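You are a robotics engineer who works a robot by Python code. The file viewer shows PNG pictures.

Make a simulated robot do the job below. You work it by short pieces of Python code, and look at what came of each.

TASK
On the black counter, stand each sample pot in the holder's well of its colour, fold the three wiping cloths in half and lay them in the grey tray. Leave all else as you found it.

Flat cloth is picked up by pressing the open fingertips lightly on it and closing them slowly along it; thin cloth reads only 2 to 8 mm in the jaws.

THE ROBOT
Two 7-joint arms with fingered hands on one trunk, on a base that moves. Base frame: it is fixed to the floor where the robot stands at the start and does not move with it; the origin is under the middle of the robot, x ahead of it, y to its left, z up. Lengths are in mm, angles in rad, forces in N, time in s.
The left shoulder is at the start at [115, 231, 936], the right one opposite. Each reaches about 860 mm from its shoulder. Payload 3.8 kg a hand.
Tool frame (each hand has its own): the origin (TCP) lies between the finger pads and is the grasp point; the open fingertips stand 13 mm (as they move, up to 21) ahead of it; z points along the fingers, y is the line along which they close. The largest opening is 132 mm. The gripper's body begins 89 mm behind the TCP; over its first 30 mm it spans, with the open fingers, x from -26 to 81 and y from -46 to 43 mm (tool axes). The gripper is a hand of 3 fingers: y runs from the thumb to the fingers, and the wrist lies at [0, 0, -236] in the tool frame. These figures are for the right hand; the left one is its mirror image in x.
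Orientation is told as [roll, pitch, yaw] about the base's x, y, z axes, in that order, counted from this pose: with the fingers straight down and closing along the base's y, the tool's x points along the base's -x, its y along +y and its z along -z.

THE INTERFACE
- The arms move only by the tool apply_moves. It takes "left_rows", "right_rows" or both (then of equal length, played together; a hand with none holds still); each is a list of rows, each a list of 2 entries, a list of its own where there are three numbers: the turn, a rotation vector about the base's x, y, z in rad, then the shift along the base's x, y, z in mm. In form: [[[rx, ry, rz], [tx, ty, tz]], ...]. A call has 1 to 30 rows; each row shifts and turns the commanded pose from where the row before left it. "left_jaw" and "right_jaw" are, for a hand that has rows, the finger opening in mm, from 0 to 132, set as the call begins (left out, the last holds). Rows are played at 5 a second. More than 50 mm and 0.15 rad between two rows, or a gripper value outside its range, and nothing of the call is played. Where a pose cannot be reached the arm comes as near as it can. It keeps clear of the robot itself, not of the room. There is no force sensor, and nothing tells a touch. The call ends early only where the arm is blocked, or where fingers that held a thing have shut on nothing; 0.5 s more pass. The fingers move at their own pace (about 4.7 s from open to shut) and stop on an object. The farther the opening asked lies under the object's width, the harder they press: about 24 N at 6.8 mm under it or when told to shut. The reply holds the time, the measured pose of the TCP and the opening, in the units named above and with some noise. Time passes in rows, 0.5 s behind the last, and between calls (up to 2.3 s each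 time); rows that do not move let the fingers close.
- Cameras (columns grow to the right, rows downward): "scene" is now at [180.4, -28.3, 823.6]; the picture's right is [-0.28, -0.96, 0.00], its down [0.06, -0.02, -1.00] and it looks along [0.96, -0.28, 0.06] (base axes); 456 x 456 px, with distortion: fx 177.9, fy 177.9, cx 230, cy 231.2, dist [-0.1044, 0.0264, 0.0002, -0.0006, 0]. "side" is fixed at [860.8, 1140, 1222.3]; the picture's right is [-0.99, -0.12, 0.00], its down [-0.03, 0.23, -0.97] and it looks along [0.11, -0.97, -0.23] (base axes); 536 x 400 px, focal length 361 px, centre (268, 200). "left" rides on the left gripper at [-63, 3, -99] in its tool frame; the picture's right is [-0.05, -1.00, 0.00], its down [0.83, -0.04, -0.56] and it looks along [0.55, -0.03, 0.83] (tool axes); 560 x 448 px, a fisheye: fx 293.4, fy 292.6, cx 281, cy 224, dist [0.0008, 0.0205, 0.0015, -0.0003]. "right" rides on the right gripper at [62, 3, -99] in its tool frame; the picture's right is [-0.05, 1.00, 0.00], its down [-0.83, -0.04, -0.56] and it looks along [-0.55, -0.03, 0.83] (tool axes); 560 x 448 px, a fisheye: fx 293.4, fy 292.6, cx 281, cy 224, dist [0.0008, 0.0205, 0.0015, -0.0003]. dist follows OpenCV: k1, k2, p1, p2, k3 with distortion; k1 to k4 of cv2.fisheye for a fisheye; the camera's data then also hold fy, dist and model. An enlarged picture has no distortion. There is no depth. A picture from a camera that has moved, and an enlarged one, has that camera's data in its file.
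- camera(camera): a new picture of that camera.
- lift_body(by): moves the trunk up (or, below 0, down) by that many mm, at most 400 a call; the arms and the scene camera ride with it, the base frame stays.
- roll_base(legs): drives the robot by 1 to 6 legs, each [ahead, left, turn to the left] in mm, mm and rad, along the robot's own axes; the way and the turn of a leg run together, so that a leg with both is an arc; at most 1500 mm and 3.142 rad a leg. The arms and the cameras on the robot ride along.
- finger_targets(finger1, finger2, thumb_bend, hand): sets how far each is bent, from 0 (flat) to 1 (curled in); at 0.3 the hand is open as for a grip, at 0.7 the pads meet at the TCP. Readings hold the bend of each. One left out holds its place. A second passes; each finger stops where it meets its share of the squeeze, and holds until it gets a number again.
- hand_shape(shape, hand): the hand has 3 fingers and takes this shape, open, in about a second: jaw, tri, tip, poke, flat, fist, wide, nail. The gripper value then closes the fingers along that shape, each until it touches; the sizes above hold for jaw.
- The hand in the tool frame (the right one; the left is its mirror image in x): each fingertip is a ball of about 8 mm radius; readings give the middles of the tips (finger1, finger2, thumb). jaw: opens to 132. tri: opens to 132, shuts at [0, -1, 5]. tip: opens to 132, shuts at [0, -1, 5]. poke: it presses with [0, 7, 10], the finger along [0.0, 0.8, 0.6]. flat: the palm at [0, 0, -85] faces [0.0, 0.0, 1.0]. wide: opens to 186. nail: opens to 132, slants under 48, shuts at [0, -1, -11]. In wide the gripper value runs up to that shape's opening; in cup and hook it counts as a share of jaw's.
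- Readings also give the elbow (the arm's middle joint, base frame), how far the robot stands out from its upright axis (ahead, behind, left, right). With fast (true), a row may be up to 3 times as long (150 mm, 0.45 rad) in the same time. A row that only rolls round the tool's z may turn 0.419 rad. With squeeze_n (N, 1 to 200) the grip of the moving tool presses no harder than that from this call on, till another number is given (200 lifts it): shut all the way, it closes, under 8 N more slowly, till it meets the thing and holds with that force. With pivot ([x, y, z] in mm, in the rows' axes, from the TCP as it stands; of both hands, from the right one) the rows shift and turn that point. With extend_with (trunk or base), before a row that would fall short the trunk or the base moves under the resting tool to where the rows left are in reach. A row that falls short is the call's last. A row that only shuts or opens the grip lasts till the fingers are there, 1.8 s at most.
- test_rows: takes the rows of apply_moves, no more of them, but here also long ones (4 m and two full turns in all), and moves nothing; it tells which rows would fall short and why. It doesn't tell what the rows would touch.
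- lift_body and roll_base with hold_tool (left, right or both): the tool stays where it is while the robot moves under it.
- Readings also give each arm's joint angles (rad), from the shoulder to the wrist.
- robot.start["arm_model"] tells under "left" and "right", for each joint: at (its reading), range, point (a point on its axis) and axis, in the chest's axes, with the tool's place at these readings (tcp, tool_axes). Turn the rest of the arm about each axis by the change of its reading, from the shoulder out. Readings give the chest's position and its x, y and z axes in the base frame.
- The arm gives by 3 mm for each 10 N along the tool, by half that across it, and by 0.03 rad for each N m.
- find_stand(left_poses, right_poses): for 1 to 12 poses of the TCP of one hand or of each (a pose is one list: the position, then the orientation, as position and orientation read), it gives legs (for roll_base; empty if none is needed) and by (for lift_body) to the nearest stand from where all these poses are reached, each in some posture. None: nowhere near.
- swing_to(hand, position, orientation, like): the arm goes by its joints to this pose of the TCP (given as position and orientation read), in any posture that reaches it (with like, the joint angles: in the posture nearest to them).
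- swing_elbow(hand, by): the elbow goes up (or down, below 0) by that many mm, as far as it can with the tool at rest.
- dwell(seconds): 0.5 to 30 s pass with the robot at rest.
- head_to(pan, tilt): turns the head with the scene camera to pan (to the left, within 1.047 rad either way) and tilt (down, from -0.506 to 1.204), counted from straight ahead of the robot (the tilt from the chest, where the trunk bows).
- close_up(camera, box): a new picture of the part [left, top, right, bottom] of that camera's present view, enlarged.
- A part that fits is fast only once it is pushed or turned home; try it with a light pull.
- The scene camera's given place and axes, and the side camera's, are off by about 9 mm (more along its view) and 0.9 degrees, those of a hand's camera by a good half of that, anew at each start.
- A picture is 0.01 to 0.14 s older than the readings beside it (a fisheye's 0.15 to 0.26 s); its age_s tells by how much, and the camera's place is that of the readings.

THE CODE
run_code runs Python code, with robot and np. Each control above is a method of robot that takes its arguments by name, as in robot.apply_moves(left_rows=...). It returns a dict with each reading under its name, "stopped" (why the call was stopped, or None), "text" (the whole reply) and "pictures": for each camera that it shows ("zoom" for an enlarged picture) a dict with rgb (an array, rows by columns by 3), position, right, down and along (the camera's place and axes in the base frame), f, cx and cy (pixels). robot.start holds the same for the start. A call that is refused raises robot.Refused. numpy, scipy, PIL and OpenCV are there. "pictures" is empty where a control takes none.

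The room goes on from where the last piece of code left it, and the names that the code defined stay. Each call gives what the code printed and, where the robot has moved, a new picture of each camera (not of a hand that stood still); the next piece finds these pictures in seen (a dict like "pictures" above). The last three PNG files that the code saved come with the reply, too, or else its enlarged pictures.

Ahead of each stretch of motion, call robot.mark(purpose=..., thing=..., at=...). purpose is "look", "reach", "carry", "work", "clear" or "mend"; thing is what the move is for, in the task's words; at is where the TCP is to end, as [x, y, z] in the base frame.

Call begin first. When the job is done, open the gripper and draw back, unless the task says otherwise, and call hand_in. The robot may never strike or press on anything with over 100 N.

Request:
begin()

```text
The code runs in /workdir/runs/start0.
time_s: 0.0
left_position: [370.4, 63.8, 1017.5]
left_orientation: [-0.007, -0.005, 0.0]
left_gripper_width: 131.9
left_shape: jaw
left_bend: [0.3, 0.3, 0.3]
left_fingertips: [[-11.9, 74.3, 4.7], [11.5, 74.6, 5.1], [0.4, -75.3, 4.9]]
left_joint angles: [2.834, 1.011, -1.185, 1.766, -0.82, 1.92, 0.007]
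left_elbow: [349.9, 337.0, 1131.8]
right_position: [346.7, -326.1, 1033.4]
right_orientation: [0.002, 0.007, 0.002]
right_gripper_width: 131.9
right_shape: jaw
right_bend: [0.3, 0.3, 0.3]
right_fingertips: [[12.9, 73.6, 5.3], [-11.6, 74.3, 4.9], [-0.3, -75.1, 3.9]]
right_joint angles: [1.038, 2.477, 0.19, 1.744, 2.545, -1.909, -1.023]
right_elbow: [106.1, -455.1, 1149.1]
trunk travel left (down, up): [-215.0, 267.0]
robot x, y, heading: [-1.3, -3.0, 0.004]
stands out: [450.0, 300.0, 400.0, 530.0]
chest position: [71.3, -0.0, 921.8]
chest axes: [[0.7954, 0.0, -0.6061], [0.0, 1.0, 0.0], [0.6061, 0.0, 0.7954]]
head pan, tilt: [-0.284, -0.059]
at 0 s; pictures: scene, right, left, side
```

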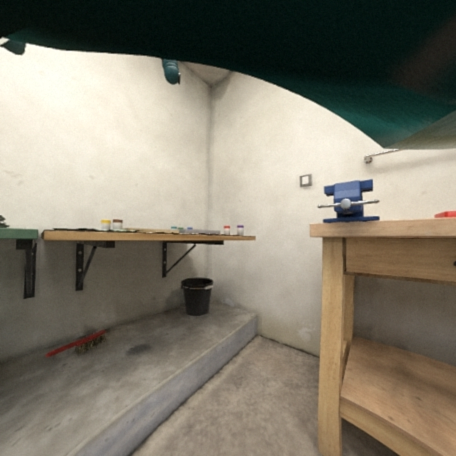

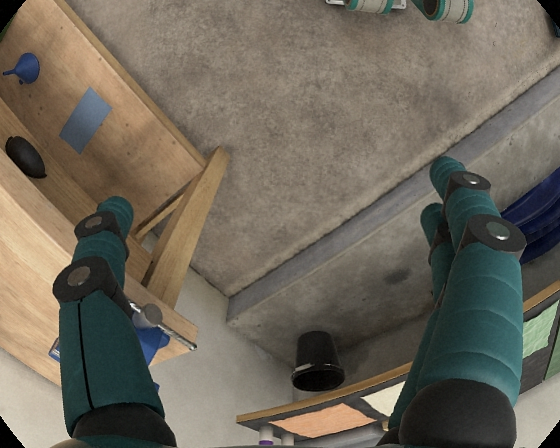

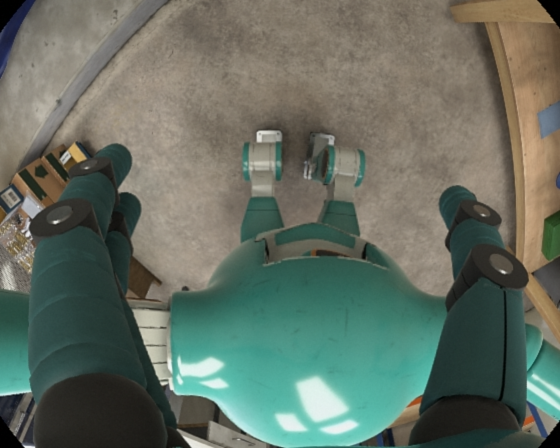

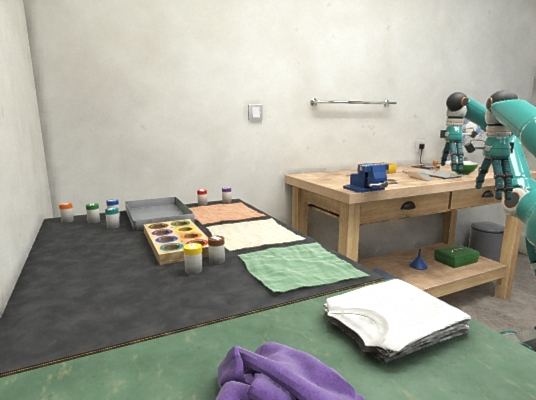

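```python
import json
s=robot.start
for k,v in s.items():
    if k!='pictures': print(k, v if k!='text' else '')
for k,p in s['pictures'].items():
    print(k,{a:(b if a!='rgb' else b.shape) for a,b in p.items()})
r=robot.close_up(camera='side',box=[0,150,400,350])
from PIL import Image
z=r['pictures']['zoom']
print({a:(b if a!='rgb' else b.shape) for a,b in z.items()})
Image.fromarray(z['rgb']).save('z1.png')
r=robot.close_up(camera='side',box=[120,180,260,290])
z=r['pictures']['zoom']
Image.fromarray(z['rgb']).save('z2.png')
r=robot.close_up(camera='side',box=[40,180,150,260])
z=r['pictures']['zoom']
Image.fromarray(z['rgb']).save('z3.png')
```

```text
stopped None
text 
time_s 0.0
left_position [370.4, 63.8, 1017.5]
left_orientation [-0.007, -0.005, 0.0]
left_gripper_width 131.9
left_shape jaw
left_bend [0.3, 0.3, 0.3]
left_fingertips [[-11.9, 74.3, 4.7], [11.5, 74.6, 5.1], [0.4, -75.3, 4.9]]
left_joint angles [2.834, 1.011, -1.185, 1.766, -0.82, 1.92, 0.007]
left_elbow [349.9, 337.0, 1131.8]
right_position [346.7, -326.1, 1033.4]
right_orientation [0.002, 0.007, 0.002]
right_gripper_width 131.9
right_shape jaw
right_bend [0.3, 0.3, 0.3]
right_fingertips [[12.9, 73.6, 5.3], [-11.6, 74.3, 4.9], [-0.3, -75.1, 3.9]]
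right_joint angles [1.038, 2.477, 0.19, 1.744, 2.545, -1.909, -1.023]
right_elbow [106.1, -455.1, 1149.1]
trunk travel left (down, up) [-215.0, 267.0]
robot x, y, heading [-1.3, -3.0, 0.004]
stands out [450.0, 300.0, 400.0, 530.0]
chest position [71.3, -0.0, 921.8]
chest axes [[0.7954, 0.0, -0.6061], [0.0, 1.0, 0.0], [0.6061, 0.0, 0.7954]]
head pan, tilt [-0.284, -0.059]
arm_model {'left': {'at': [2.83459, 1.01107, -1.1849, 1.7668, -0.81961, 1.91899, 0.00733], 'range': [[-1.15192, 2.96706], [-0.40143, 2.56563], [-2.56563, 2.56563], [0.03491, 2.51327], [-2.86234, 2.86234], [-2.00713, 2.00713], [-3.00197, 3.00197]], 'point': [[20.0, 173.9, 0.0], [26.2, 231.1, 38.1], [48.3, 270.8, 123.5], [94.8, 337.5, 336.1], [79.7, 255.0, 390.1], [35.7, 65.3, 445.0], [69.3, 64.9, 401.4]], 'axis': [[0.0, -0.9553, -0.2955], [-0.9533, -0.0893, 0.2887], [-0.2289, -0.41, -0.8829], [0.9574, -0.2589, -0.1281], [0.2173, 0.9377, -0.2712], [0.7925, -0.0072, 0.6098], [-0.6097, 0.0066, 0.7926]], 'slides': [False, False, False, False, False, False, False], 'tcp': [179.9, 63.7, 257.7], 'tool_axes': [[-0.7926, -0.0001, -0.6098], [0.0039, 1.0, -0.0053], [0.6097, -0.0066, -0.7926]]}, 'right': {'at': [1.03847, 2.47627, 0.19094, 1.74358, 2.54452, -1.90974, -1.02259], 'range': [[-1.15192, 2.96706], [-0.40143, 2.56563], [-2.56563, 2.56563], [0.03491, 2.51327], [-2.86234, 2.86234], [-2.00713, 2.00713], [-3.00197, 3.00197]], 'point': [[20.0, -173.9, 0.0], [37.6, -239.9, 9.6], [-9.8, -307.7, 59.8], [-109.7, -454.5, 202.1], [-80.0, -426.2, 293.0], [9.6, -326.8, 444.8], [42.6, -326.7, 400.8]], 'axis': [[0.0, -0.9553, 0.2955], [-0.5076, -0.2546, -0.8231], [-0.4904, -0.7002, 0.519], [-0.7919, 0.6066, 0.0701], [0.4427, 0.4914, 0.75], [0.4186, -0.853, 0.3118], [0.6007, 0.0026, -0.7995]], 'slides': [False, False, False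, False, False, False, False], 'tcp': [151.5, -326.2, 255.8], 'tool_axes': [[-0.7995, -0.0009, -0.6007], [-0.0023, 1.0, 0.0015], [0.6007, 0.0026, -0.7995]]}}
scene {'position': array([180.4, -28.3, 823.6]), 'right': array([-0.2798, -0.96  ,  0.    ]), 'down': array([ 0.0563, -0.0164, -0.9983]), 'along': array([ 0.9584, -0.2794,  0.0586]), 'f': 177.9, 'cx': 230.0, 'cy': 231.2, 'fy': 177.9, 'dist': array([-0.1044,  0.0264,  0.0002, -0.0006,  0.    ]), 'model': 'radial', 'age_s': 0.038, 'rgb': (456, 456, 3)}
right {'position': array([ 285.1, -322.8, 1132.3]), 'right': array([0.0505, 0.9987, 0.0018]), 'down': array([ 0.834 , -0.0432,  0.5501]), 'along': array([ 0.5495, -0.0263, -0.8351]), 'f': 293.4, 'cx': 281.0, 'cy': 224.0, 'fy': 292.6, 'dist': array([ 0.0008,  0.0205,  0.0015, -0.0003]), 'model': 'fisheye', 'age_s': 0.197, 'rgb': (448, 560, 3)}
left {'position': array([ 433.1,   67.8, 1116.8]), 'right': array([ 0.0527, -0.9986,  0.0072]), 'down': array([-0.8337, -0.04  ,  0.5508]), 'along': array([-0.5497, -0.0351, -0.8346]), 'f': 293.4, 'cx': 281.0, 'cy': 224.0, 'fy': 292.6, 'dist': array([ 0.0008,  0.0205,  0.0015, -0.0003]), 'model': 'fisheye', 'age_s': 0.182, 'rgb': (448, 560, 3)}
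side {'position': array([ 860.8, 1140. , 1222.3]), 'right': array([-0.9931, -0.1172,  0.    ]), 'down': array([-0.0265,  0.225 , -0.974 ]), 'along': array([ 0.1141, -0.9673, -0.2265]), 'f': 361.2, 'cx': 268.0, 'cy': 200.0, 'age_s': 0.083, 'rgb': (400, 536, 3)}
{'position': array([ 860.8, 1140. , 1222.3]), 'right': array([-0.9931, -0.1172,  0.    ]), 'down': array([-0.0265,  0.225 , -0.974 ]), 'along': array([ 0.1141, -0.9673, -0.2265]), 'f': 484.0, 'cx': 359.1, 'cy': 133.0, 'age_s': 0.083, 'rgb': (400, 536, 3)}
at 0 s; pictures: z1.png, z2.png, z3.png
```

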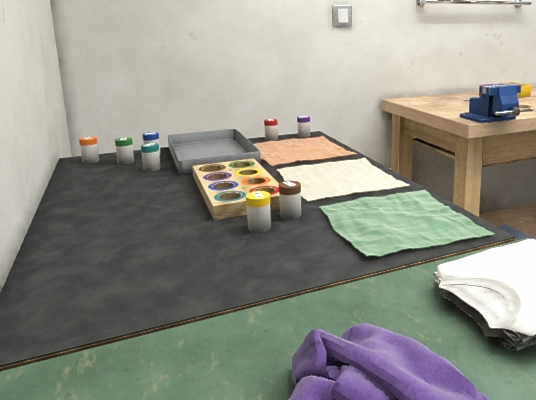

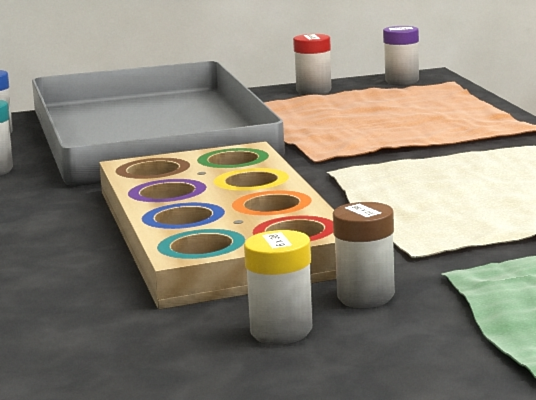

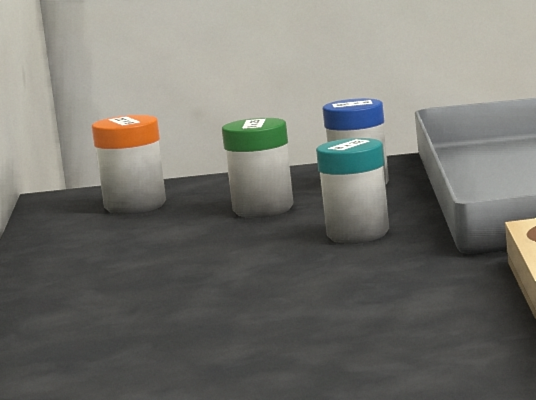

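```python
import cv2
def sv(rgb,name,scale=1):
    im=Image.fromarray(rgb)
    if scale!=1: im=im.resize((int(im.width*scale),int(im.height*scale)),Image.LANCZOS)
    im.save(name)
def zoom(cam,box,name=None,scale=1):
    r=robot.close_up(camera=cam,box=[int(b) for b in box]); z=r['pictures']['zoom']
    if name: sv(z['rgb'],name,scale)
    return z
def ray(p,u,v):
    fx=p['f']; fy=p.get('fy',fx)
    m=p.get('model')
    K=np.array([[fx,0,p['cx']],[0,fy,p['cy']],[0,0,1.]])
    pt=np.array([[[u,v]]],float)
    if m=='fisheye': x,y=cv2.fisheye.undistortPoints(pt,K,np.array(p['dist'],float))[0,0]
    elif m=='radial': x,y=cv2.undistortPointsIter(pt,K,np.array(p['dist'],float),None,None,(3,100,1e-9))[0,0]
    else: x,y=(u-p['cx'])/fx,(v-p['cy'])/fy
    d=np.array(p['right'])*x+np.array(p['down'])*y+np.array(p['along'])
    return np.array(p['position'],float),d/np.linalg.norm(d)
def hit(p,u,v,z):
    o,d=ray(p,u,v); return o+d*(z-o[2])/d[2]
def proj(p,P):
    P=np.atleast_2d(np.array(P,float))-np.array(p['position'])
    c=np.stack([P@p['right'],P@p['down'],P@p['along']],1)
    fx=p['f']; fy=p.get('fy',fx); m=p.get('model')
    if m=='fisheye':
        r=np.hypot(c[:,0],c[:,1])+1e-9; th=np.arctan2(r,c[:,2]); k=p['dist']
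        td=th*(1+k[0]*th**2+k[1]*th**4+k[2]*th**6+k[3]*th**8)
        x=c[:,0]/r*td; y=c[:,1]/r*td
    else:
        x=c[:,0]/c[:,2]; y=c[:,1]/c[:,2]
        if m=='radial':
            k=p['dist']; r2=x*x+y*y; s=1+k[0]*r2+k[1]*r2**2+k[4]*r2**3
            x,y=x*s+2*k[2]*x*y+k[3]*(r2+2*x*x), y*s+k[2]*(r2+2*y*y)+2*k[3]*x*y
    return np.stack([fx*x+p['cx'],fy*y+p['cy']],1)
def tri(obs):
    A=np.zeros((3,3));b=np.zeros(3);rs=[]
    for p,u,v in obs:
        o,d=ray(p,u,v);M=np.eye(3)-np.outer(d,d);A+=M;b+=M@o;rs.append((o,M))
    X=np.linalg.solve(A,b)
    return X,[round(float(np.linalg.norm(M@(X-o))),1) for o,M in rs]
np.set_printoptions(precision=3,suppress=True,linewidth=150)
zs1=zoom('scene',[20,170,150,300],'z1.png',2)
zs2=zoom('scene',[150,180,270,300],'z2.png',2)
zr=zoom('right',[220,280,560,448],'z3.png',2)
for z in (zs1,zs2,zr): print({a:(b if a!='rgb' else b.shape) for a,b in z.items()})
```

```text
{'position': array([180.4, -28.3, 823.6]), 'right': array([-0.28, -0.96,  0.  ]), 'down': array([ 0.056, -0.016, -0.998]), 'along': array([ 0.958, -0.279,  0.059]), 'f': 534.1, 'cx': 700.9, 'cy': 215.4, 'age_s': 0.038, 'rgb': (456, 456, 3)}
{'position': array([180.4, -28.3, 823.6]), 'right': array([-0.28, -0.96,  0.  ]), 'down': array([ 0.056, -0.016, -0.998]), 'along': array([ 0.958, -0.279,  0.059]), 'f': 654.4, 'cx': 305.0, 'cy': 193.8, 'age_s': 0.038, 'rgb': (456, 456, 3)}
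{'position': array([ 285.1, -322.8, 1132.3]), 'right': array([0.051, 0.999, 0.002]), 'down': array([ 0.834, -0.043,  0.55 ]), 'along': array([ 0.549, -0.026, -0.835]), 'f': 232.6, 'cx': 60.9, 'cy': 60.9, 'age_s': 0.197, 'rgb': (560, 560, 3)}
at 0 s; pictures: z1.png, z2.png, z3.png
```

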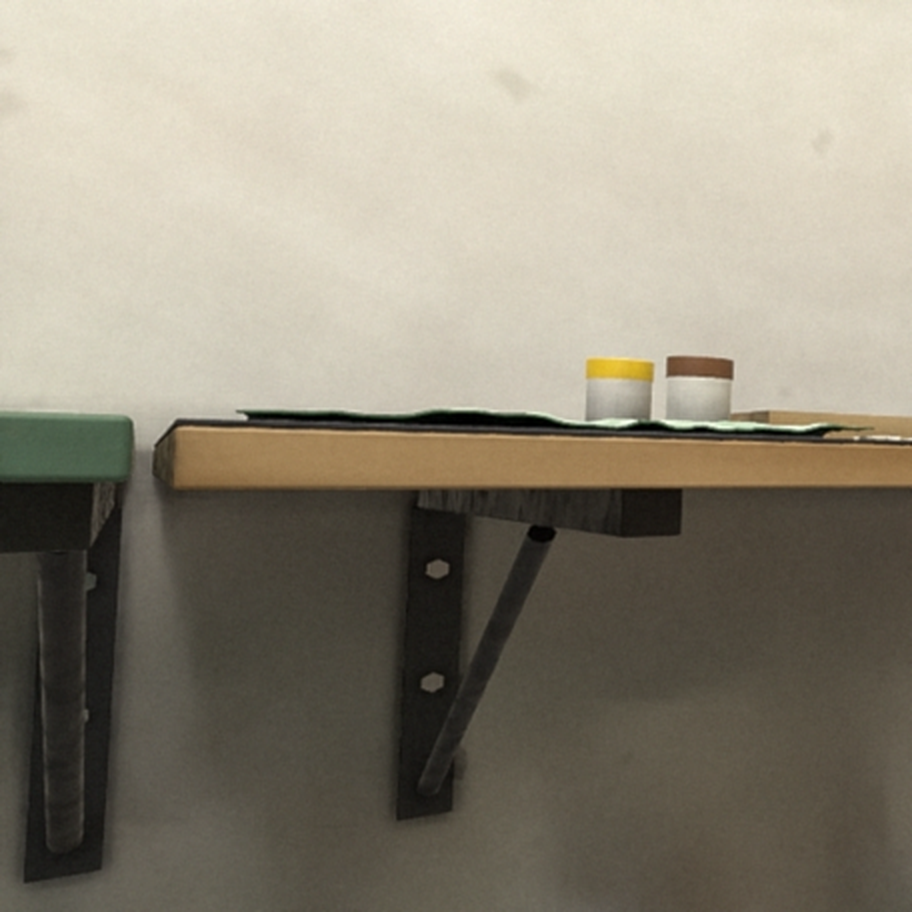

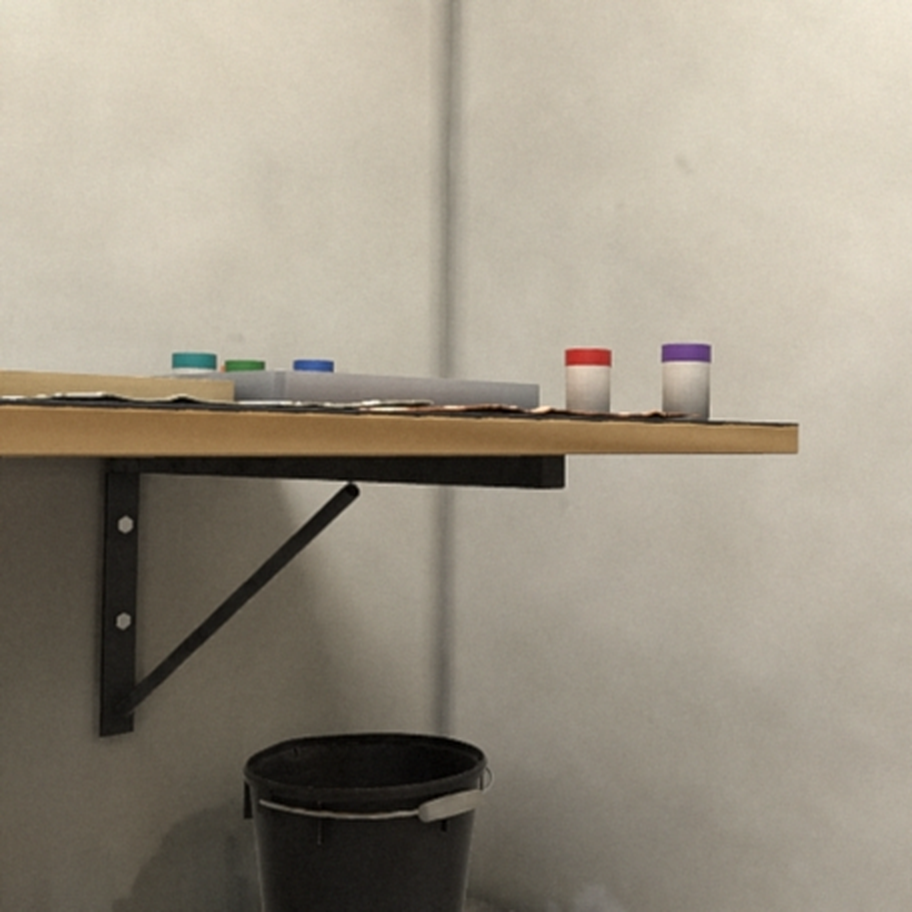

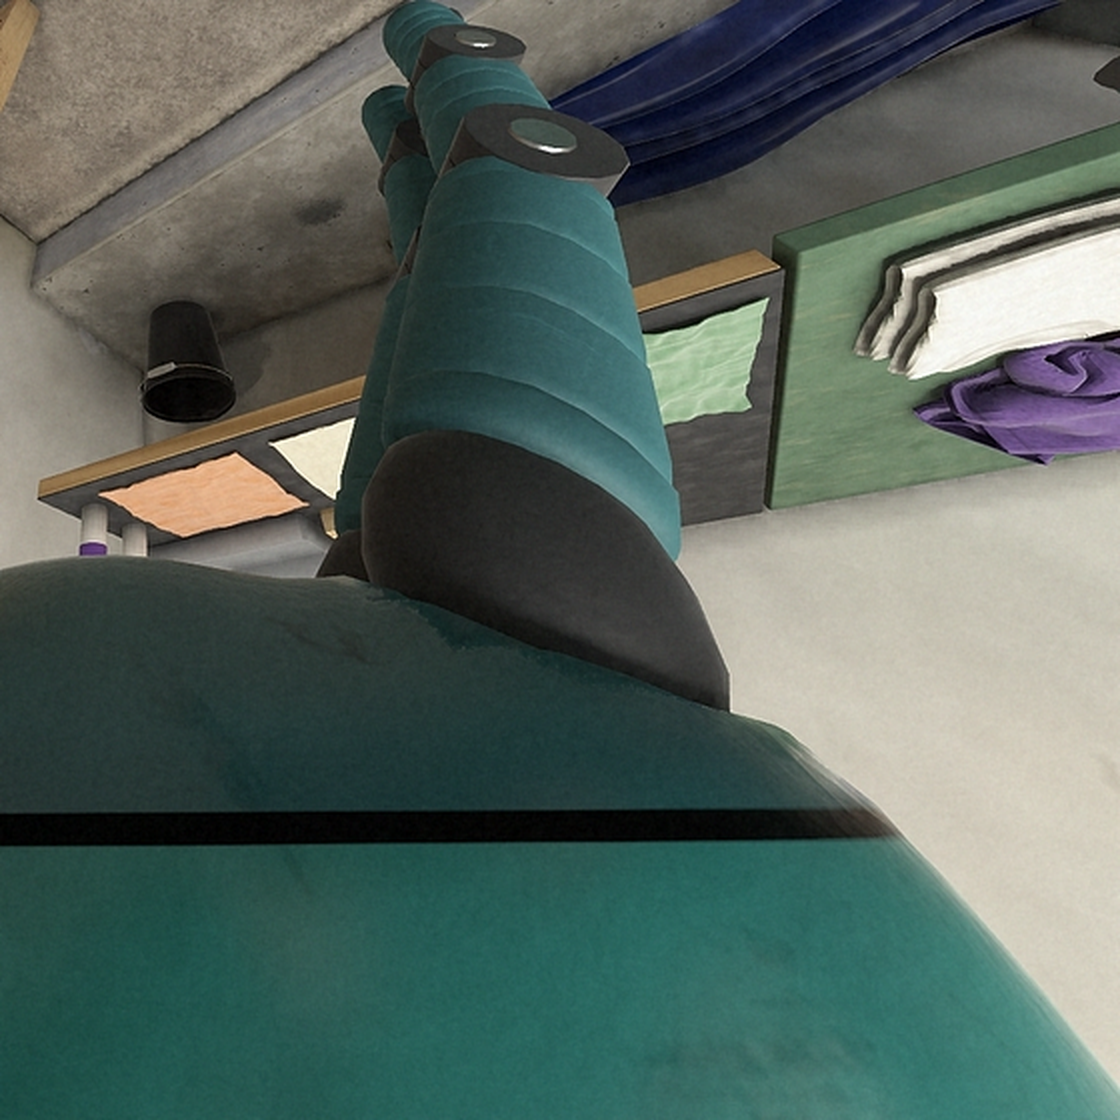

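```python
za=zoom('side',[120,180,260,290]); zb=zoom('side',[40,180,150,260]); zc=zoom('side',[0,150,400,350])
obs={'yellow':[(za,278,240),(zs1,310,179.5)],'brown':[(za,363,210),(zs1,350,178.5)],'red':[(za,312,38),(zs2,294,174.5)],'purple':[(za,401,29),(zs2,343,172.5)],
'teal':[(zb,350,145),(zs2,97,176.5)],'green':[(zb,254,124),(zs2,122.5,180)],'blue':[(zb,353,104),(zs2,156.5,180)],
'cornerR':[(za,444,68),(zs2,398.5,212)],'cornerL':[(zc,517,238),(zs1,89,212)]}
for k,o in obs.items(): print(k,*tri(o))
zr_=zr
print(tri([(za,444,68),(zr,19,248)]),tri([(zc,517,238),(zr,391,133)]))
```

```text
yellow [1142.444  326.906  919.803] [8.7, 8.7]
brown [1101.238  259.529  919.102] [8.2, 8.2]
red [1317.962 -336.711  919.466] [8.6, 8.6]
purple [1225.441 -398.204  918.391] [6.6, 6.6]
teal [1532.05     8.773  923.092] [10.8, 10.8]
green [1634.753  -40.674  924.245] [11.8, 11.8]
blue [1596.715 -109.973  923.569] [11.0, 11.0]
cornerR [1190.865 -484.223  851.108] [6.6, 6.6]
cornerL [672.24  291.891 842.212] [7.5, 7.5]
(array([1195.89 , -504.14 ,  838.336]), [1.4, 1.4]) (array([673.245, 291.688, 836.223]), [3.9, 3.9])
at 0 s; pictures: 008_zoom.png, 009_zoom.png, 010_zoom.png
```

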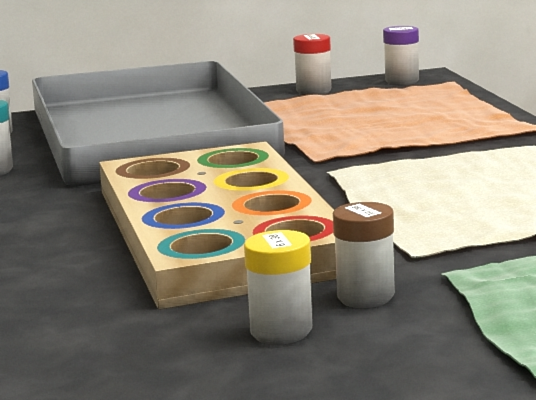

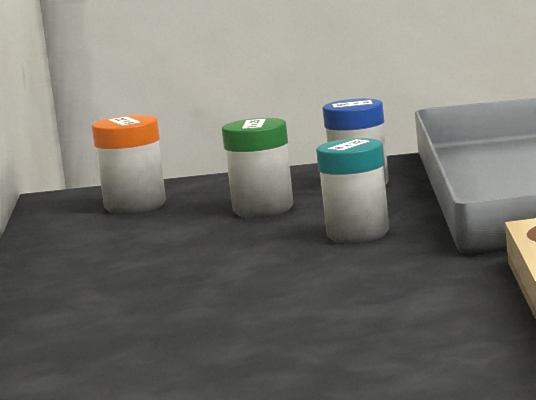

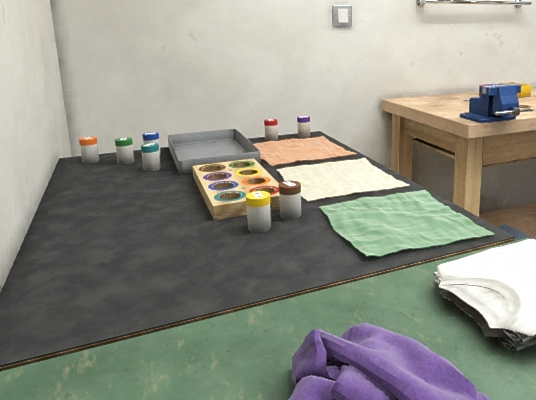

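```python
S=s['pictures']['scene'];Rr=s['pictures']['right'];Ll=s['pictures']['left'];Sd=s['pictures']['side']
A=np.array([673,292.]);B=np.array([1195,-500.])
ev=(A-B)/np.linalg.norm(A-B); eu=np.array([ev[1],-ev[0]]); O=(A+B)/2
print(eu,ev,np.arctan2(eu[1],eu[0]),O,np.linalg.norm(A-B))
def C(P): P=np.array(P);return np.round([(P[:2]-O)@eu,(P[:2]-O)@ev]+([P[2]] if len(P)>2 else []),0)
print('robot',C([0,0,0]))
for uv in [(127,455),(257,335),(190,396)]: print('step bottom scene',C(hit(S,*uv,0)))
for uv in [(229,297),(400,195),(559,87)]: print('step bottom right',C(hit(Rr,*uv,0)))
for uv in [(170,1),(20,170),(80,70)]: print('step left',C(hit(Ll,*uv,0)))
print('step top',tri([(S,256,315),(Rr,226,319)]),C(tri([(S,256,315),(Rr,226,319)])[0]))
print('bench leg',C(hit(Rr,220,150,0)))
X=tri([(S,310,224),(Sd,285,175)]);print('bench corner',X,C(X[0]))
X=tri([(Rr,199,331),(S,310,237)]);print('bench corner',X,C(X[0]))
for k,o in obs.items(): print(k,C(tri(o)[0]))
for zz in (840,850):
  print(zz)
  for nm,uv in dict(g1=(319,206),g2=(421,189),g3=(495,234),g4=(361,256),w1=(275,168),w2=(366,158),w3=(411,185),w4=(305,200),o1=(252,143),o2=(327,137),o3=(366,156),o4=(270,166),back=(58,158),backL=(0,320),fr=(322,132),fl=(517,238)).items(): print(nm,C(hit(zc,*uv,zz)))
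print('orange',C(hit(zb,125,121,912)),C(hit(zb,254,124,912)))
print('tray',[C(hit(za,*uv,880)) for uv in [(33,78),(216,61),(283,122),(60,150)]])
print('holder',[C(hit(za,*uv,875)) for uv in [(101,161),(267,141),(155,270)]])
```

```text
[0.835 0.55 ] [-0.55   0.835] 0.5827394942499722 [ 934. -104.] 948.5504730903886
robot [-723.  601.    0.]
step bottom scene [146. 226.   0.]
step bottom scene [ 241. -864.    0.]
step bottom scene [169. -85.   0.]
step bottom right [ 169. -804.    0.]
step bottom right [135. 269.   0.]
step bottom right [  98. 1314.    0.]
step left [ 72. 641.   0.]
step left [  42. 1805.    0.]
step left [ 116. 1112.    0.]
step top (array([1447.195, -633.748,  238.684]), [26.3, 26.3]) [ 137. -725.  239.]
bench leg [-500. -251.   -0.]
bench corner (array([ 991.874, -734.3  ,  921.117]), [0.5, 0.5]) [-299. -558.  921.]
bench corner (array([ 700.39 , -484.34 ,  837.717]), [4.2, 4.2]) [-404. -189.  838.]
yellow [411. 245. 920.]
brown [340. 211. 919.]
red [ 193. -406.  919.]
purple [  81. -406.  918.]
teal [ 561. -235.  923.]
green [ 620. -333.  924.]
blue [ 550. -370.  924.]
cornerR [   5. -459.  851.]
cornerL [ -1. 475. 842.]
840
g1 [268. 181. 840.]
g2 [ 15. 189. 840.]
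g3 [ 30. 454. 840.]
g4 [289. 420. 840.]
w1 [ 270. -123.  840.]
w2 [  10. -100.  840.]
w3 [ 21. 155. 840.]
w4 [282. 135. 840.]
o1 [ 256. -418.  840.]
o2 [   9. -386.  840.]
o3 [  -0. -118.  840.]
o4 [ 277. -147.  840.]
back [ 795. -494.  840.]
backL [792. 365. 840.]
fr [  -5. -463.  840.]
fl [  6. 485. 840.]
850
g1 [277. 204. 850.]
g2 [ 31. 212. 850.]
g3 [ 46. 471. 850.]
g4 [298. 437. 850.]
w1 [279. -92. 850.]
w2 [ 26. -69. 850.]
w3 [ 37. 179. 850.]
w4 [291. 159. 850.]
o1 [ 265. -379.  850.]
o2 [  25. -347.  850.]
o3 [ 16. -87. 850.]
o4 [ 286. -115.  850.]
back [ 790. -453.  850.]
backL [787. 384. 850.]
fr [  12. -422.  850.]
fl [ 23. 501. 850.]
orange [ 708. -389.  912.] [ 623. -335.  912.]
tray [array([ 499., -476.,  880.]), array([ 294., -472.,  880.]), array([ 298., -163.,  880.]), array([ 507., -159.,  880.])]
holder [array([ 476., -123.,  875.]), array([ 325., -120.,  875.]), array([482., 170., 875.])]
at 0 s; pictures: none, as the robot has not moved
```

```python
zd=zoom('side',[270,80,536,330],'z1.png',2)
ze=zoom('scene',[280,150,456,456],'z2.png',2)
zf=zoom('right',[0,0,280,448],'z3.png',2)
for z in (zd,ze,zf): print({a:(b if a!='rgb' else b.shape) for a,b in z.items()})
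```

```text
{'position': array([ 860.8, 1140. , 1222.3]), 'right': array([-0.993, -0.117,  0.   ]), 'down': array([-0.026,  0.225, -0.974]), 'along': array([ 0.114, -0.967, -0.227]), 'f': 577.9, 'cx': 107.2, 'cy': 192.0, 'age_s': 0.083, 'rgb': (400, 536, 3)}
{'position': array([180.4, -28.3, 823.6]), 'right': array([-0.28, -0.96,  0.  ]), 'down': array([ 0.056, -0.016, -0.998]), 'along': array([ 0.958, -0.279,  0.059]), 'f': 237.9, 'cx': 108.4, 'cy': 121.0, 'age_s': 0.038, 'rgb': (456, 456, 3)}
{'position': array([ 285.1, -322.8, 1132.3]), 'right': array([0.051, 0.999, 0.002]), 'down': array([ 0.834, -0.043,  0.55 ]), 'along': array([ 0.549, -0.026, -0.835]), 'f': 130.6, 'cx': 279.8, 'cy': 279.8, 'age_s': 0.197, 'rgb': (560, 560, 3)}
at 0 s; pictures: z1.png, z2.png, z3.png
```

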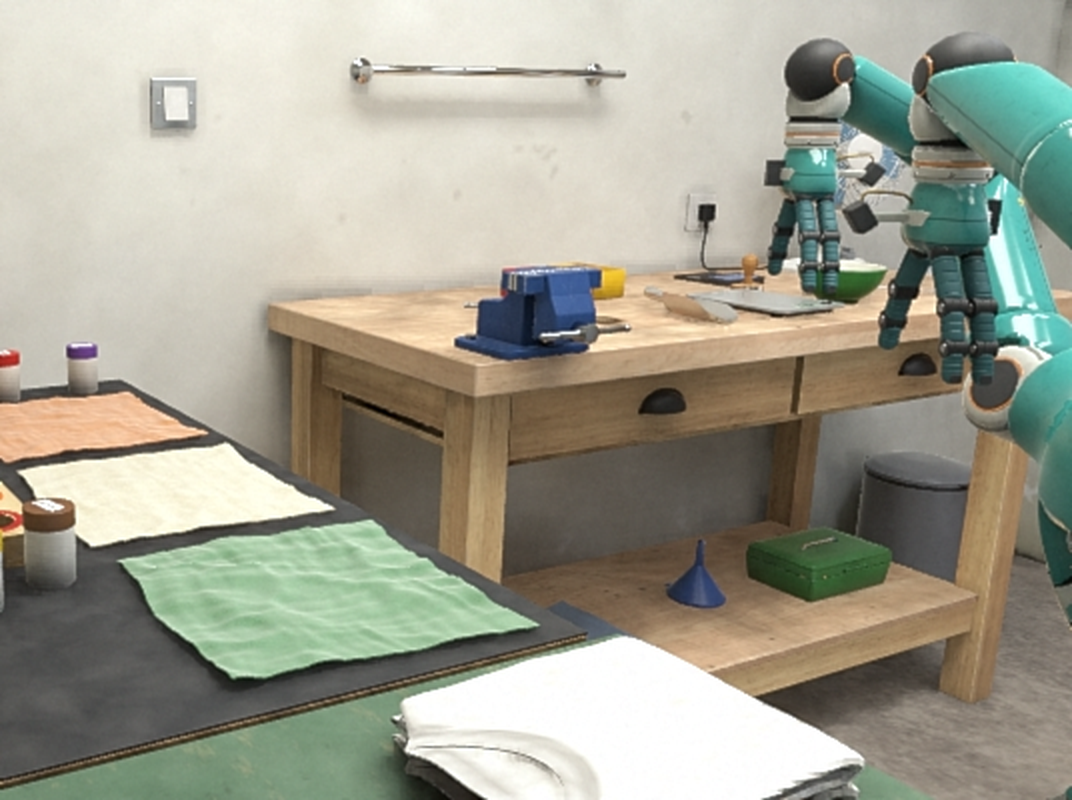

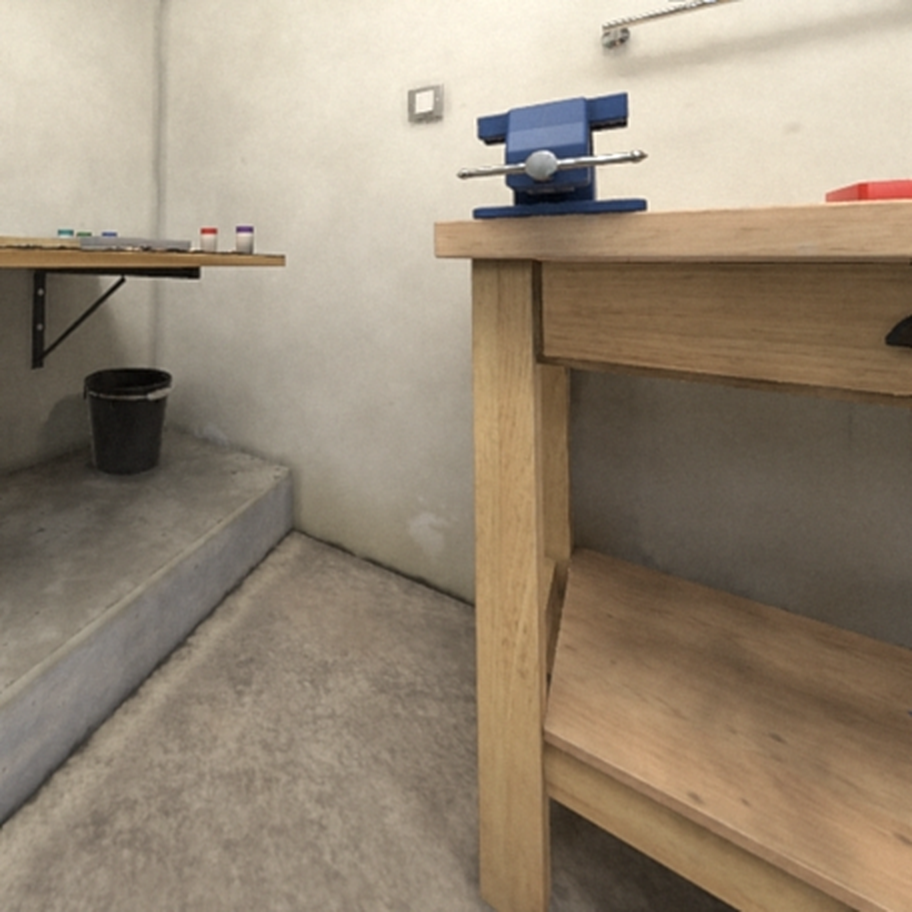

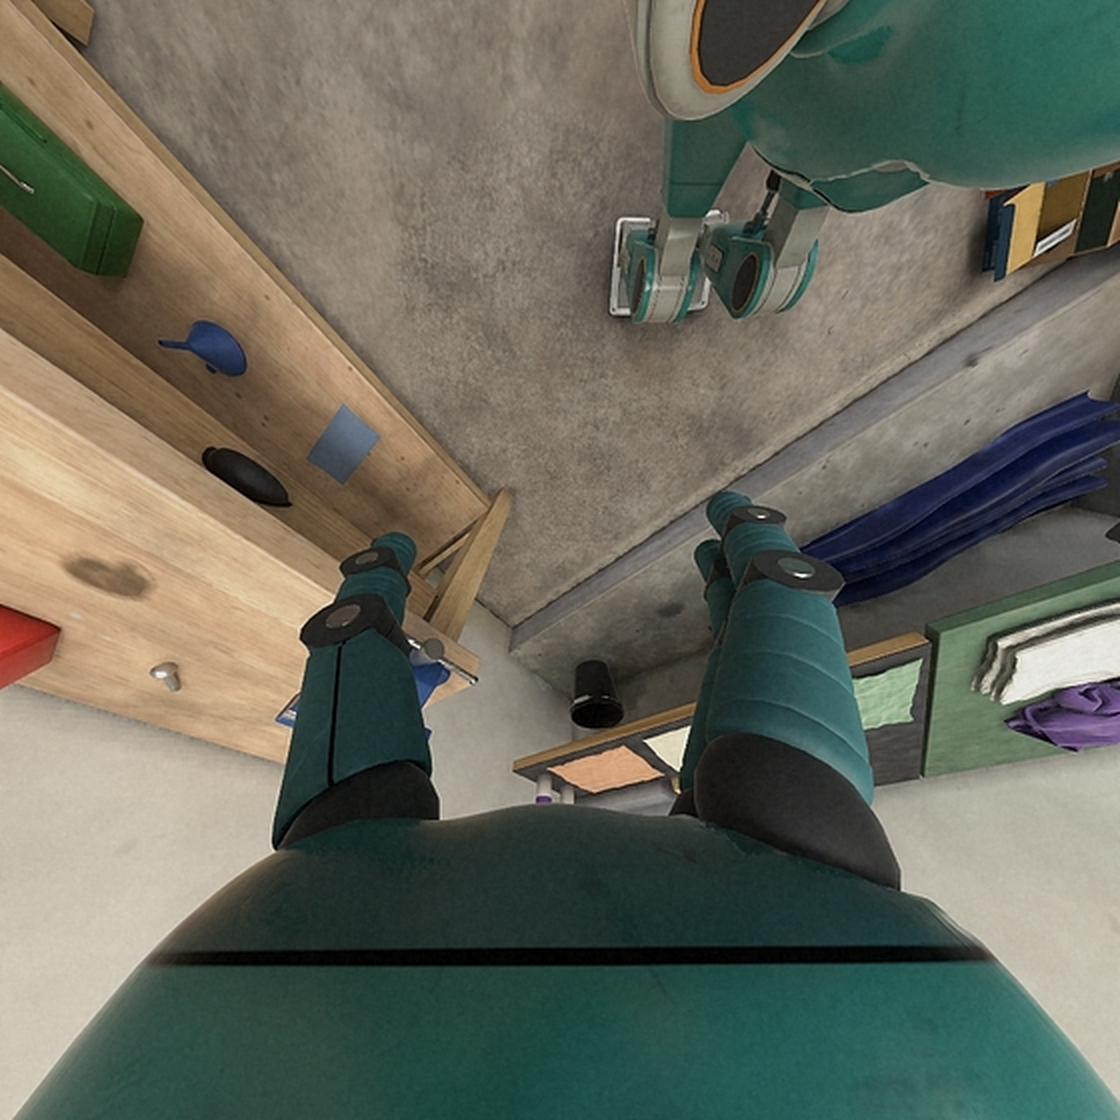

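```python
X=tri([(zd,239,183),(ze,217.5,111.5),(zf,239,341)]);print('bench corner',X,C(X[0]))
print(C(hit(zd,134,152,X[0][2])),C(hit(zd,500,150,X[0][2])))
X=tri([(zd,232,167),(ze,230,87)]);print('vise handle',X,C(X[0]))
X=tri([(zd,315,164),(ze,323,78)]);print('vise handle',X,C(X[0]))
X=tri([(zd,252,134),(ze,240,59)]);print('vise top',X,C(X[0]))
HEAD=np.arctan2(eu[1],eu[0])
def W(u,v,z): return np.array([*(O+eu*u+ev*v),z])
from scipy.spatial.transform import Rotation as Rot
R0=np.array([[-1,0,0],[0,1,0],[0,0,-1.]])
def o2R(o): return Rot.from_euler('xyz',o).as_matrix()@R0
def R2o(R): return Rot.from_matrix(R@R0.T).as_euler('xyz')
for pitch in (0,-0.5,-0.9,-1.3):
  for nm,P in dict(orange=(708,-389,905),green=(623,-335,905),purple=(81,-406,905),tray=(400,-315,900),hold=(440,20,920)).items():
    for h in ('right','left'):
      try:
        r=robot.find_stand(**{h+'_poses':[list(W(*P))+[0,pitch,HEAD]]})
        print(pitch,nm,h,r['text'].replace('\n',' | '))
      except robot.Refused as e: print(e)
```

```text
bench corner (array([ 682.504, -471.634,  883.099]), [3.4, 5.5, 5.2]) [-412. -169.  883.]
[-412. -763.  883.] [-1668.  -185.   883.]
vise handle (array([ 692.145, -507.235,  934.725]), [16.2, 16.2]) [-424. -204.  935.]
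vise handle (array([ 471.719, -509.855,  928.311]), [4.4, 4.4]) [-609.  -84.  928.]
vise top (array([ 647.849, -506.417, 1013.479]), [0.9, 0.9]) [-460. -179. 1013.]
0 orange right legs: None | by: None
0 orange left legs: None | by: None
0 green right legs: None | by: None
0 green left legs: [[1050.0, -600.0, 0.0], [0.0, 0.0, -0.262]] | by: 100.0
0 purple right legs: [[675.0, -150.0, 0.0]] | by: 0.0
0 purple left legs: [[675.0, -225.0, 0.0], [0.0, 0.0, -0.524]] | by: 100.0
0 tray right legs: [[750.0, -225.0, 0.0], [0.0, 0.0, 1.047]] | by: 0.0
0 tray left legs: [[750.0, -225.0, 0.0], [0.0, 0.0, -0.524]] | by: 100.0
0 hold right legs: [[600.0, 0.0, 0.0], [0.0, 0.0, 1.047]] | by: 100.0
0 hold left legs: [[675.0, -75.0, 0.0], [0.0, 0.0, -0.262]] | by: 0.0
-0.5 orange right legs: [[1050.0, -600.0, 0.0], [0.0, 0.0, 1.571]] | by: 100.0
-0.5 orange left legs: [[1050.0, -600.0, 0.0], [0.0, 0.0, -0.262]] | by: 100.0
-0.5 green right legs: [[1050.0, -600.0, 0.0], [0.0, 0.0, 1.571]] | by: 100.0
-0.5 green left legs: [[1050.0, -600.0, 0.0]] | by: 100.0
-0.5 purple right legs: [[600.0, -75.0, 0.0]] | by: 0.0
-0.5 purple left legs: [[675.0, -225.0, 0.0], [0.0, 0.0, -0.524]] | by: 0.0
-0.5 tray right legs: [[675.0, -75.0, 0.0], [0.0, 0.0, 0.524]] | by: 0.0
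-0.5 tray left legs: [[750.0, -225.0, 0.0], [0.0, 0.0, -0.262]] | by: 0.0
-0.5 hold right legs: [[600.0, 0.0, 0.0], [0.0, 0.0, 0.524]] | by: 100.0
-0.5 hold left legs: [[675.0, -75.0, 0.0]] | by: 0.0
-0.9 orange right legs: [[1050.0, -600.0, 0.0], [0.0, 0.0, 1.571]] | by: 100.0
-0.9 orange left legs: [[1050.0, -600.0, 0.0]] | by: 100.0
-0.9 green right legs: [[750.0, -225.0, 0.0], [0.0, 0.0, 1.047]] | by: 100.0
-0.9 green left legs: [[750.0, -225.0, 0.0], [0.0, 0.0, -1.047]] | by: 0.0
-0.9 purple right legs: [[525.0, -75.0, 0.0]] | by: 0.0
-0.9 purple left legs: [[600.0, -225.0, 0.0], [0.0, 0.0, -0.524]] | by: 0.0
-0.9 tray right legs: [[675.0, -75.0, 0.0], [0.0, 0.0, 0.262]] | by: 0.0
-0.9 tray left legs: [[750.0, -225.0, 0.0]] | by: 0.0
-0.9 hold right legs: [[600.0, 0.0, 0.0], [0.0, 0.0, 0.262]] | by: 0.0
-0.9 hold left legs: [[600.0, 0.0, 0.0]] | by: 0.0
-1.3 orange right legs: [[750.0, -225.0, 0.0], [0.0, 0.0, 1.047]] | by: 0.0
-1.3 orange left legs: [[1050.0, -600.0, 0.0]] | by: 100.0
-1.3 green right legs: [[750.0, -225.0, 0.0], [0.0, 0.0, 1.047]] | by: 0.0
-1.3 green left legs: [[750.0, -225.0, 0.0], [0.0, 0.0, -0.524]] | by: 0.0
-1.3 purple right legs: [[450.0, -150.0, 0.0]] | by: 0.0
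-1.3 purple left legs: [[600.0, -225.0, 0.0], [0.0, 0.0, -0.524]] | by: 0.0
-1.3 tray right legs: [[675.0, -75.0, 0.0]] | by: 0.0
-1.3 tray left legs: [[750.0, -225.0, 0.0]] | by: 0.0
-1.3 hold right legs: [[450.0, 150.0, 0.0], [0.0, 0.0, 0.262]] | by: 0.0
-1.3 hold left legs: [[525.0, -75.0, 0.0]] | by: 0.0
at 0 s; pictures: scene, side
```

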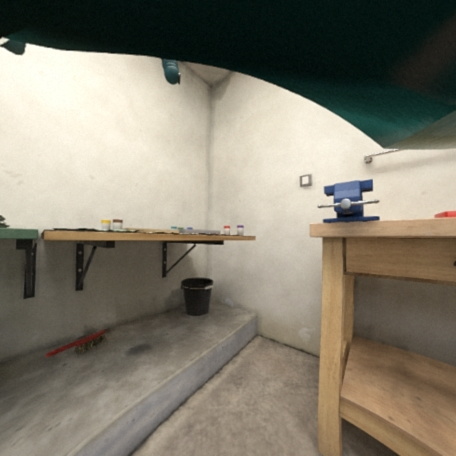

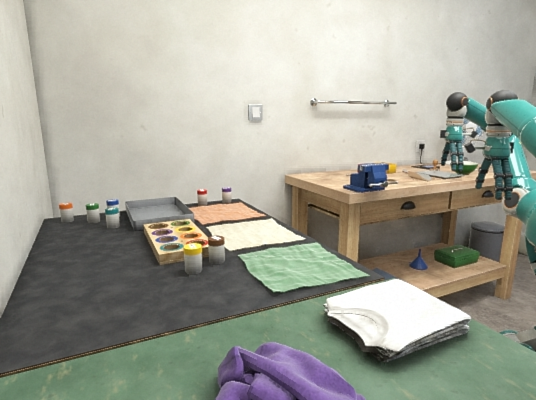

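```python
def show(r,keys=None):
    print(r['text'])
robot.mark(purpose='reach',thing='sample pots on the black counter',at=[370,64,1217])
r=robot.lift_body(by=200)
show(r)
```

```text
time_s: 3.6
left_position: [370.8, 63.7, 1216.8]
left_orientation: [-0.007, -0.002, 0.002]
left_gripper_width: 131.9
left_shape: jaw
left_bend: [0.3, 0.3, 0.3]
left_fingertips: [[-11.9, 74.3, 4.7], [11.5, 74.6, 5.1], [0.4, -75.3, 4.9]]
left_joint angles: [2.403, 0.908, -1.014, 1.642, -0.951, 2.009, -0.065]
left_elbow: [329.0, 324.1, 1310.0]
right_position: [347.3, -325.9, 1233.2]
right_orientation: [0.005, 0.007, -0.002]
right_gripper_width: 131.9
right_shape: jaw
right_bend: [0.3, 0.3, 0.3]
right_fingertips: [[12.9, 73.6, 5.3], [-11.6, 74.3, 4.9], [-0.3, -75.1, 3.9]]
right_joint angles: [0.375, 2.386, 0.559, 1.606, 2.454, -1.913, -1.019]
right_elbow: [106.0, -453.1, 1349.0]
trunk travel left (down, up): [-415.0, 67.0]
robot x, y, heading: [-1.3, -3.0, 0.004]
stands out: [450.0, 280.0, 400.0, 530.0]
chest position: [27.6, 0.0, 1117.7]
chest axes: [[0.9298, 0.0, -0.3681], [0.0, 1.0, 0.0], [0.3681, 0.0, 0.9298]]
head pan, tilt: [-0.284, 0.0]
at 4 s; pictures: scene, right, left, side
```

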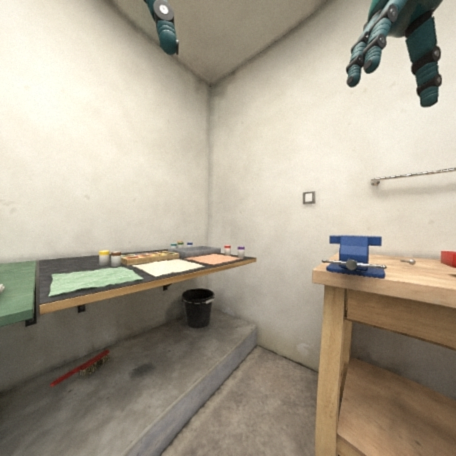

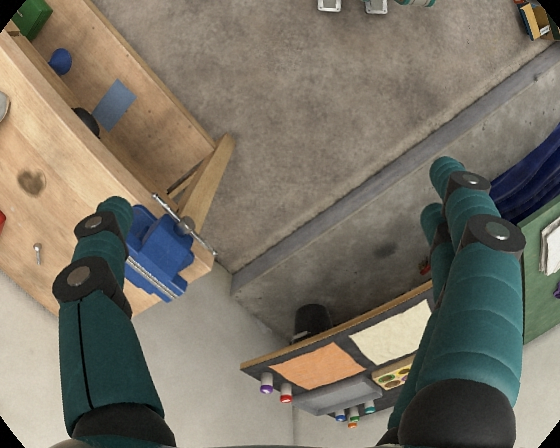

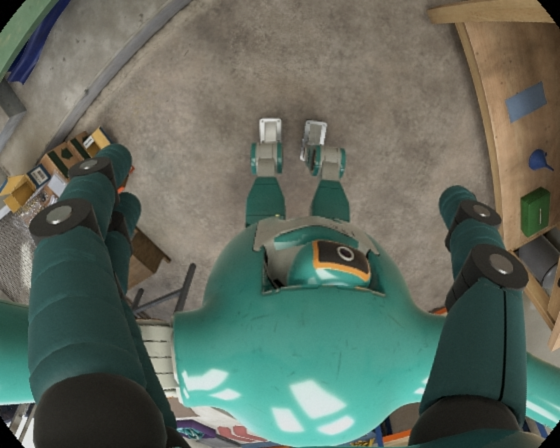

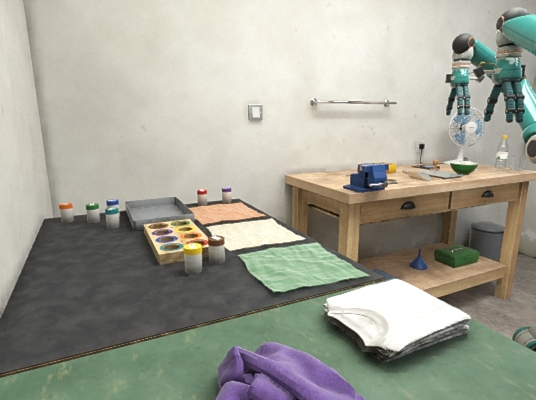

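```python
last=r
for k,p in seen.items(): print(k,p['position'],p['along'])
seen1=dict(seen)
AM=s['arm_model']
def fk_chest(h,q):
    m=AM[h]; R=np.eye(3); t=np.zeros(3); pts=[];axs=[]
    for i in range(7):
        a=np.array(m['axis'][i]);a=a/np.linalg.norm(a);p=np.array(m['point'][i])
        pts.append(R@p+t);axs.append(R@a)
        Ri=Rot.from_rotvec(a*(q[i]-m['at'][i])).as_matrix()
        t=R@(p-Ri@p)+t;R=R@Ri
    return R@np.array(m['tcp'])+t,R@np.array(m['tool_axes']).T,np.array(pts),np.array(axs)
def chest_of(r): return np.array(r['chest position']),np.array(r['chest axes']).T
def fk(h,q,ch):
    p,R,pts,axs=fk_chest(h,q);c,Rc=ch
    return Rc@p+c,Rc@R,pts@Rc.T+c,axs@Rc.T
for h in ('left','right'):
    p,R,pts,axs=fk(h,r[h+'_joint angles'],chest_of(r));print(p,R2o(R));print(pts)
    p,R,pts,axs=fk_chest(h,np.zeros(7));print('zero',p,R);print(pts,axs)
z1=zoom('scene',[30,200,270,330],'z1.png',2)
z2=zoom('right',[220,260,460,448],'z2.png',2)
z3=zoom('left',[100,60,460,448],'z3.png',2)
```

```text
scene [ 199.8  -28.8 1025.4] [ 0.96 -0.28  0.  ]
right [ 285.4 -322.5 1332.2] [ 0.549 -0.025 -0.835]
left [ 433.6   67.7 1315.9] [-0.552 -0.036 -0.833]
side [ 860.8 1140.  1222.3] [ 0.114 -0.967 -0.227]
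[ 370.741   63.923 1216.711] [-0.007 -0.001  0.001]
[[  46.196  173.9   1110.338]
 [  71.499  232.395 1136.797]
 [ 147.822  267.863 1184.49 ]
 [ 329.412  324.629 1309.446]
 [ 358.523  247.755 1365.956]
 [ 370.476   65.545 1453.093]
 [ 370.566   65.143 1398.047]]
zero [  20.029  242.733 -856.492] [[ 0.  1.  0.]
 [ 1. -0. -0.]
 [-0.  0. -1.]]
[[  20.     173.9      0.   ]
 [  19.981  242.906   -0.068]
 [  20.025  242.945  -96.803]
 [  49.574  242.888 -322.495]
 [  20.066  242.888 -417.781]
 [  20.036  242.865 -620.108]
 [  20.007  242.808 -675.154]] [[ 0.    -0.955 -0.296]
 [ 1.    -0.     0.   ]
 [-0.     0.     1.   ]
 [-0.    -1.     0.   ]
 [-0.     0.     1.   ]
 [-0.    -1.     0.   ]
 [-0.     0.     1.   ]]
[ 347.215 -325.686 1233.111] [ 0.004  0.007 -0.   ]
[[  46.196 -173.9   1110.338]
 [  53.665 -242.455 1108.821]
 [  62.195 -309.842 1177.741]
 [ 105.964 -452.962 1349.151]
 [ 186.018 -426.153 1402.243]
 [ 348.837 -326.525 1469.448]
 [ 348.432 -326.37  1414.449]]
zero [  19.934 -242.896 -856.349] [[ 0.  1. -0.]
 [ 1. -0. -0.]
 [-0. -0. -1.]]
[[  20.    -173.9      0.   ]
 [  20.03  -242.878   -0.026]
 [  20.02  -242.802  -96.792]
 [  49.592 -242.838 -322.414]
 [  19.975 -242.853 -417.643]
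 [  19.97  -242.916 -620.008]
 [  19.907 -242.929 -675.008]] [[ 0.    -0.955  0.296]
 [-1.     0.     0.   ]
 [-0.     0.    -1.   ]
 [-0.    -1.    -0.   ]
 [-0.    -0.    -1.   ]
 [-0.    -1.     0.   ]
 [-0.    -0.    -1.   ]]
at 4 s; pictures: z1.png, z2.png, z3.png
```

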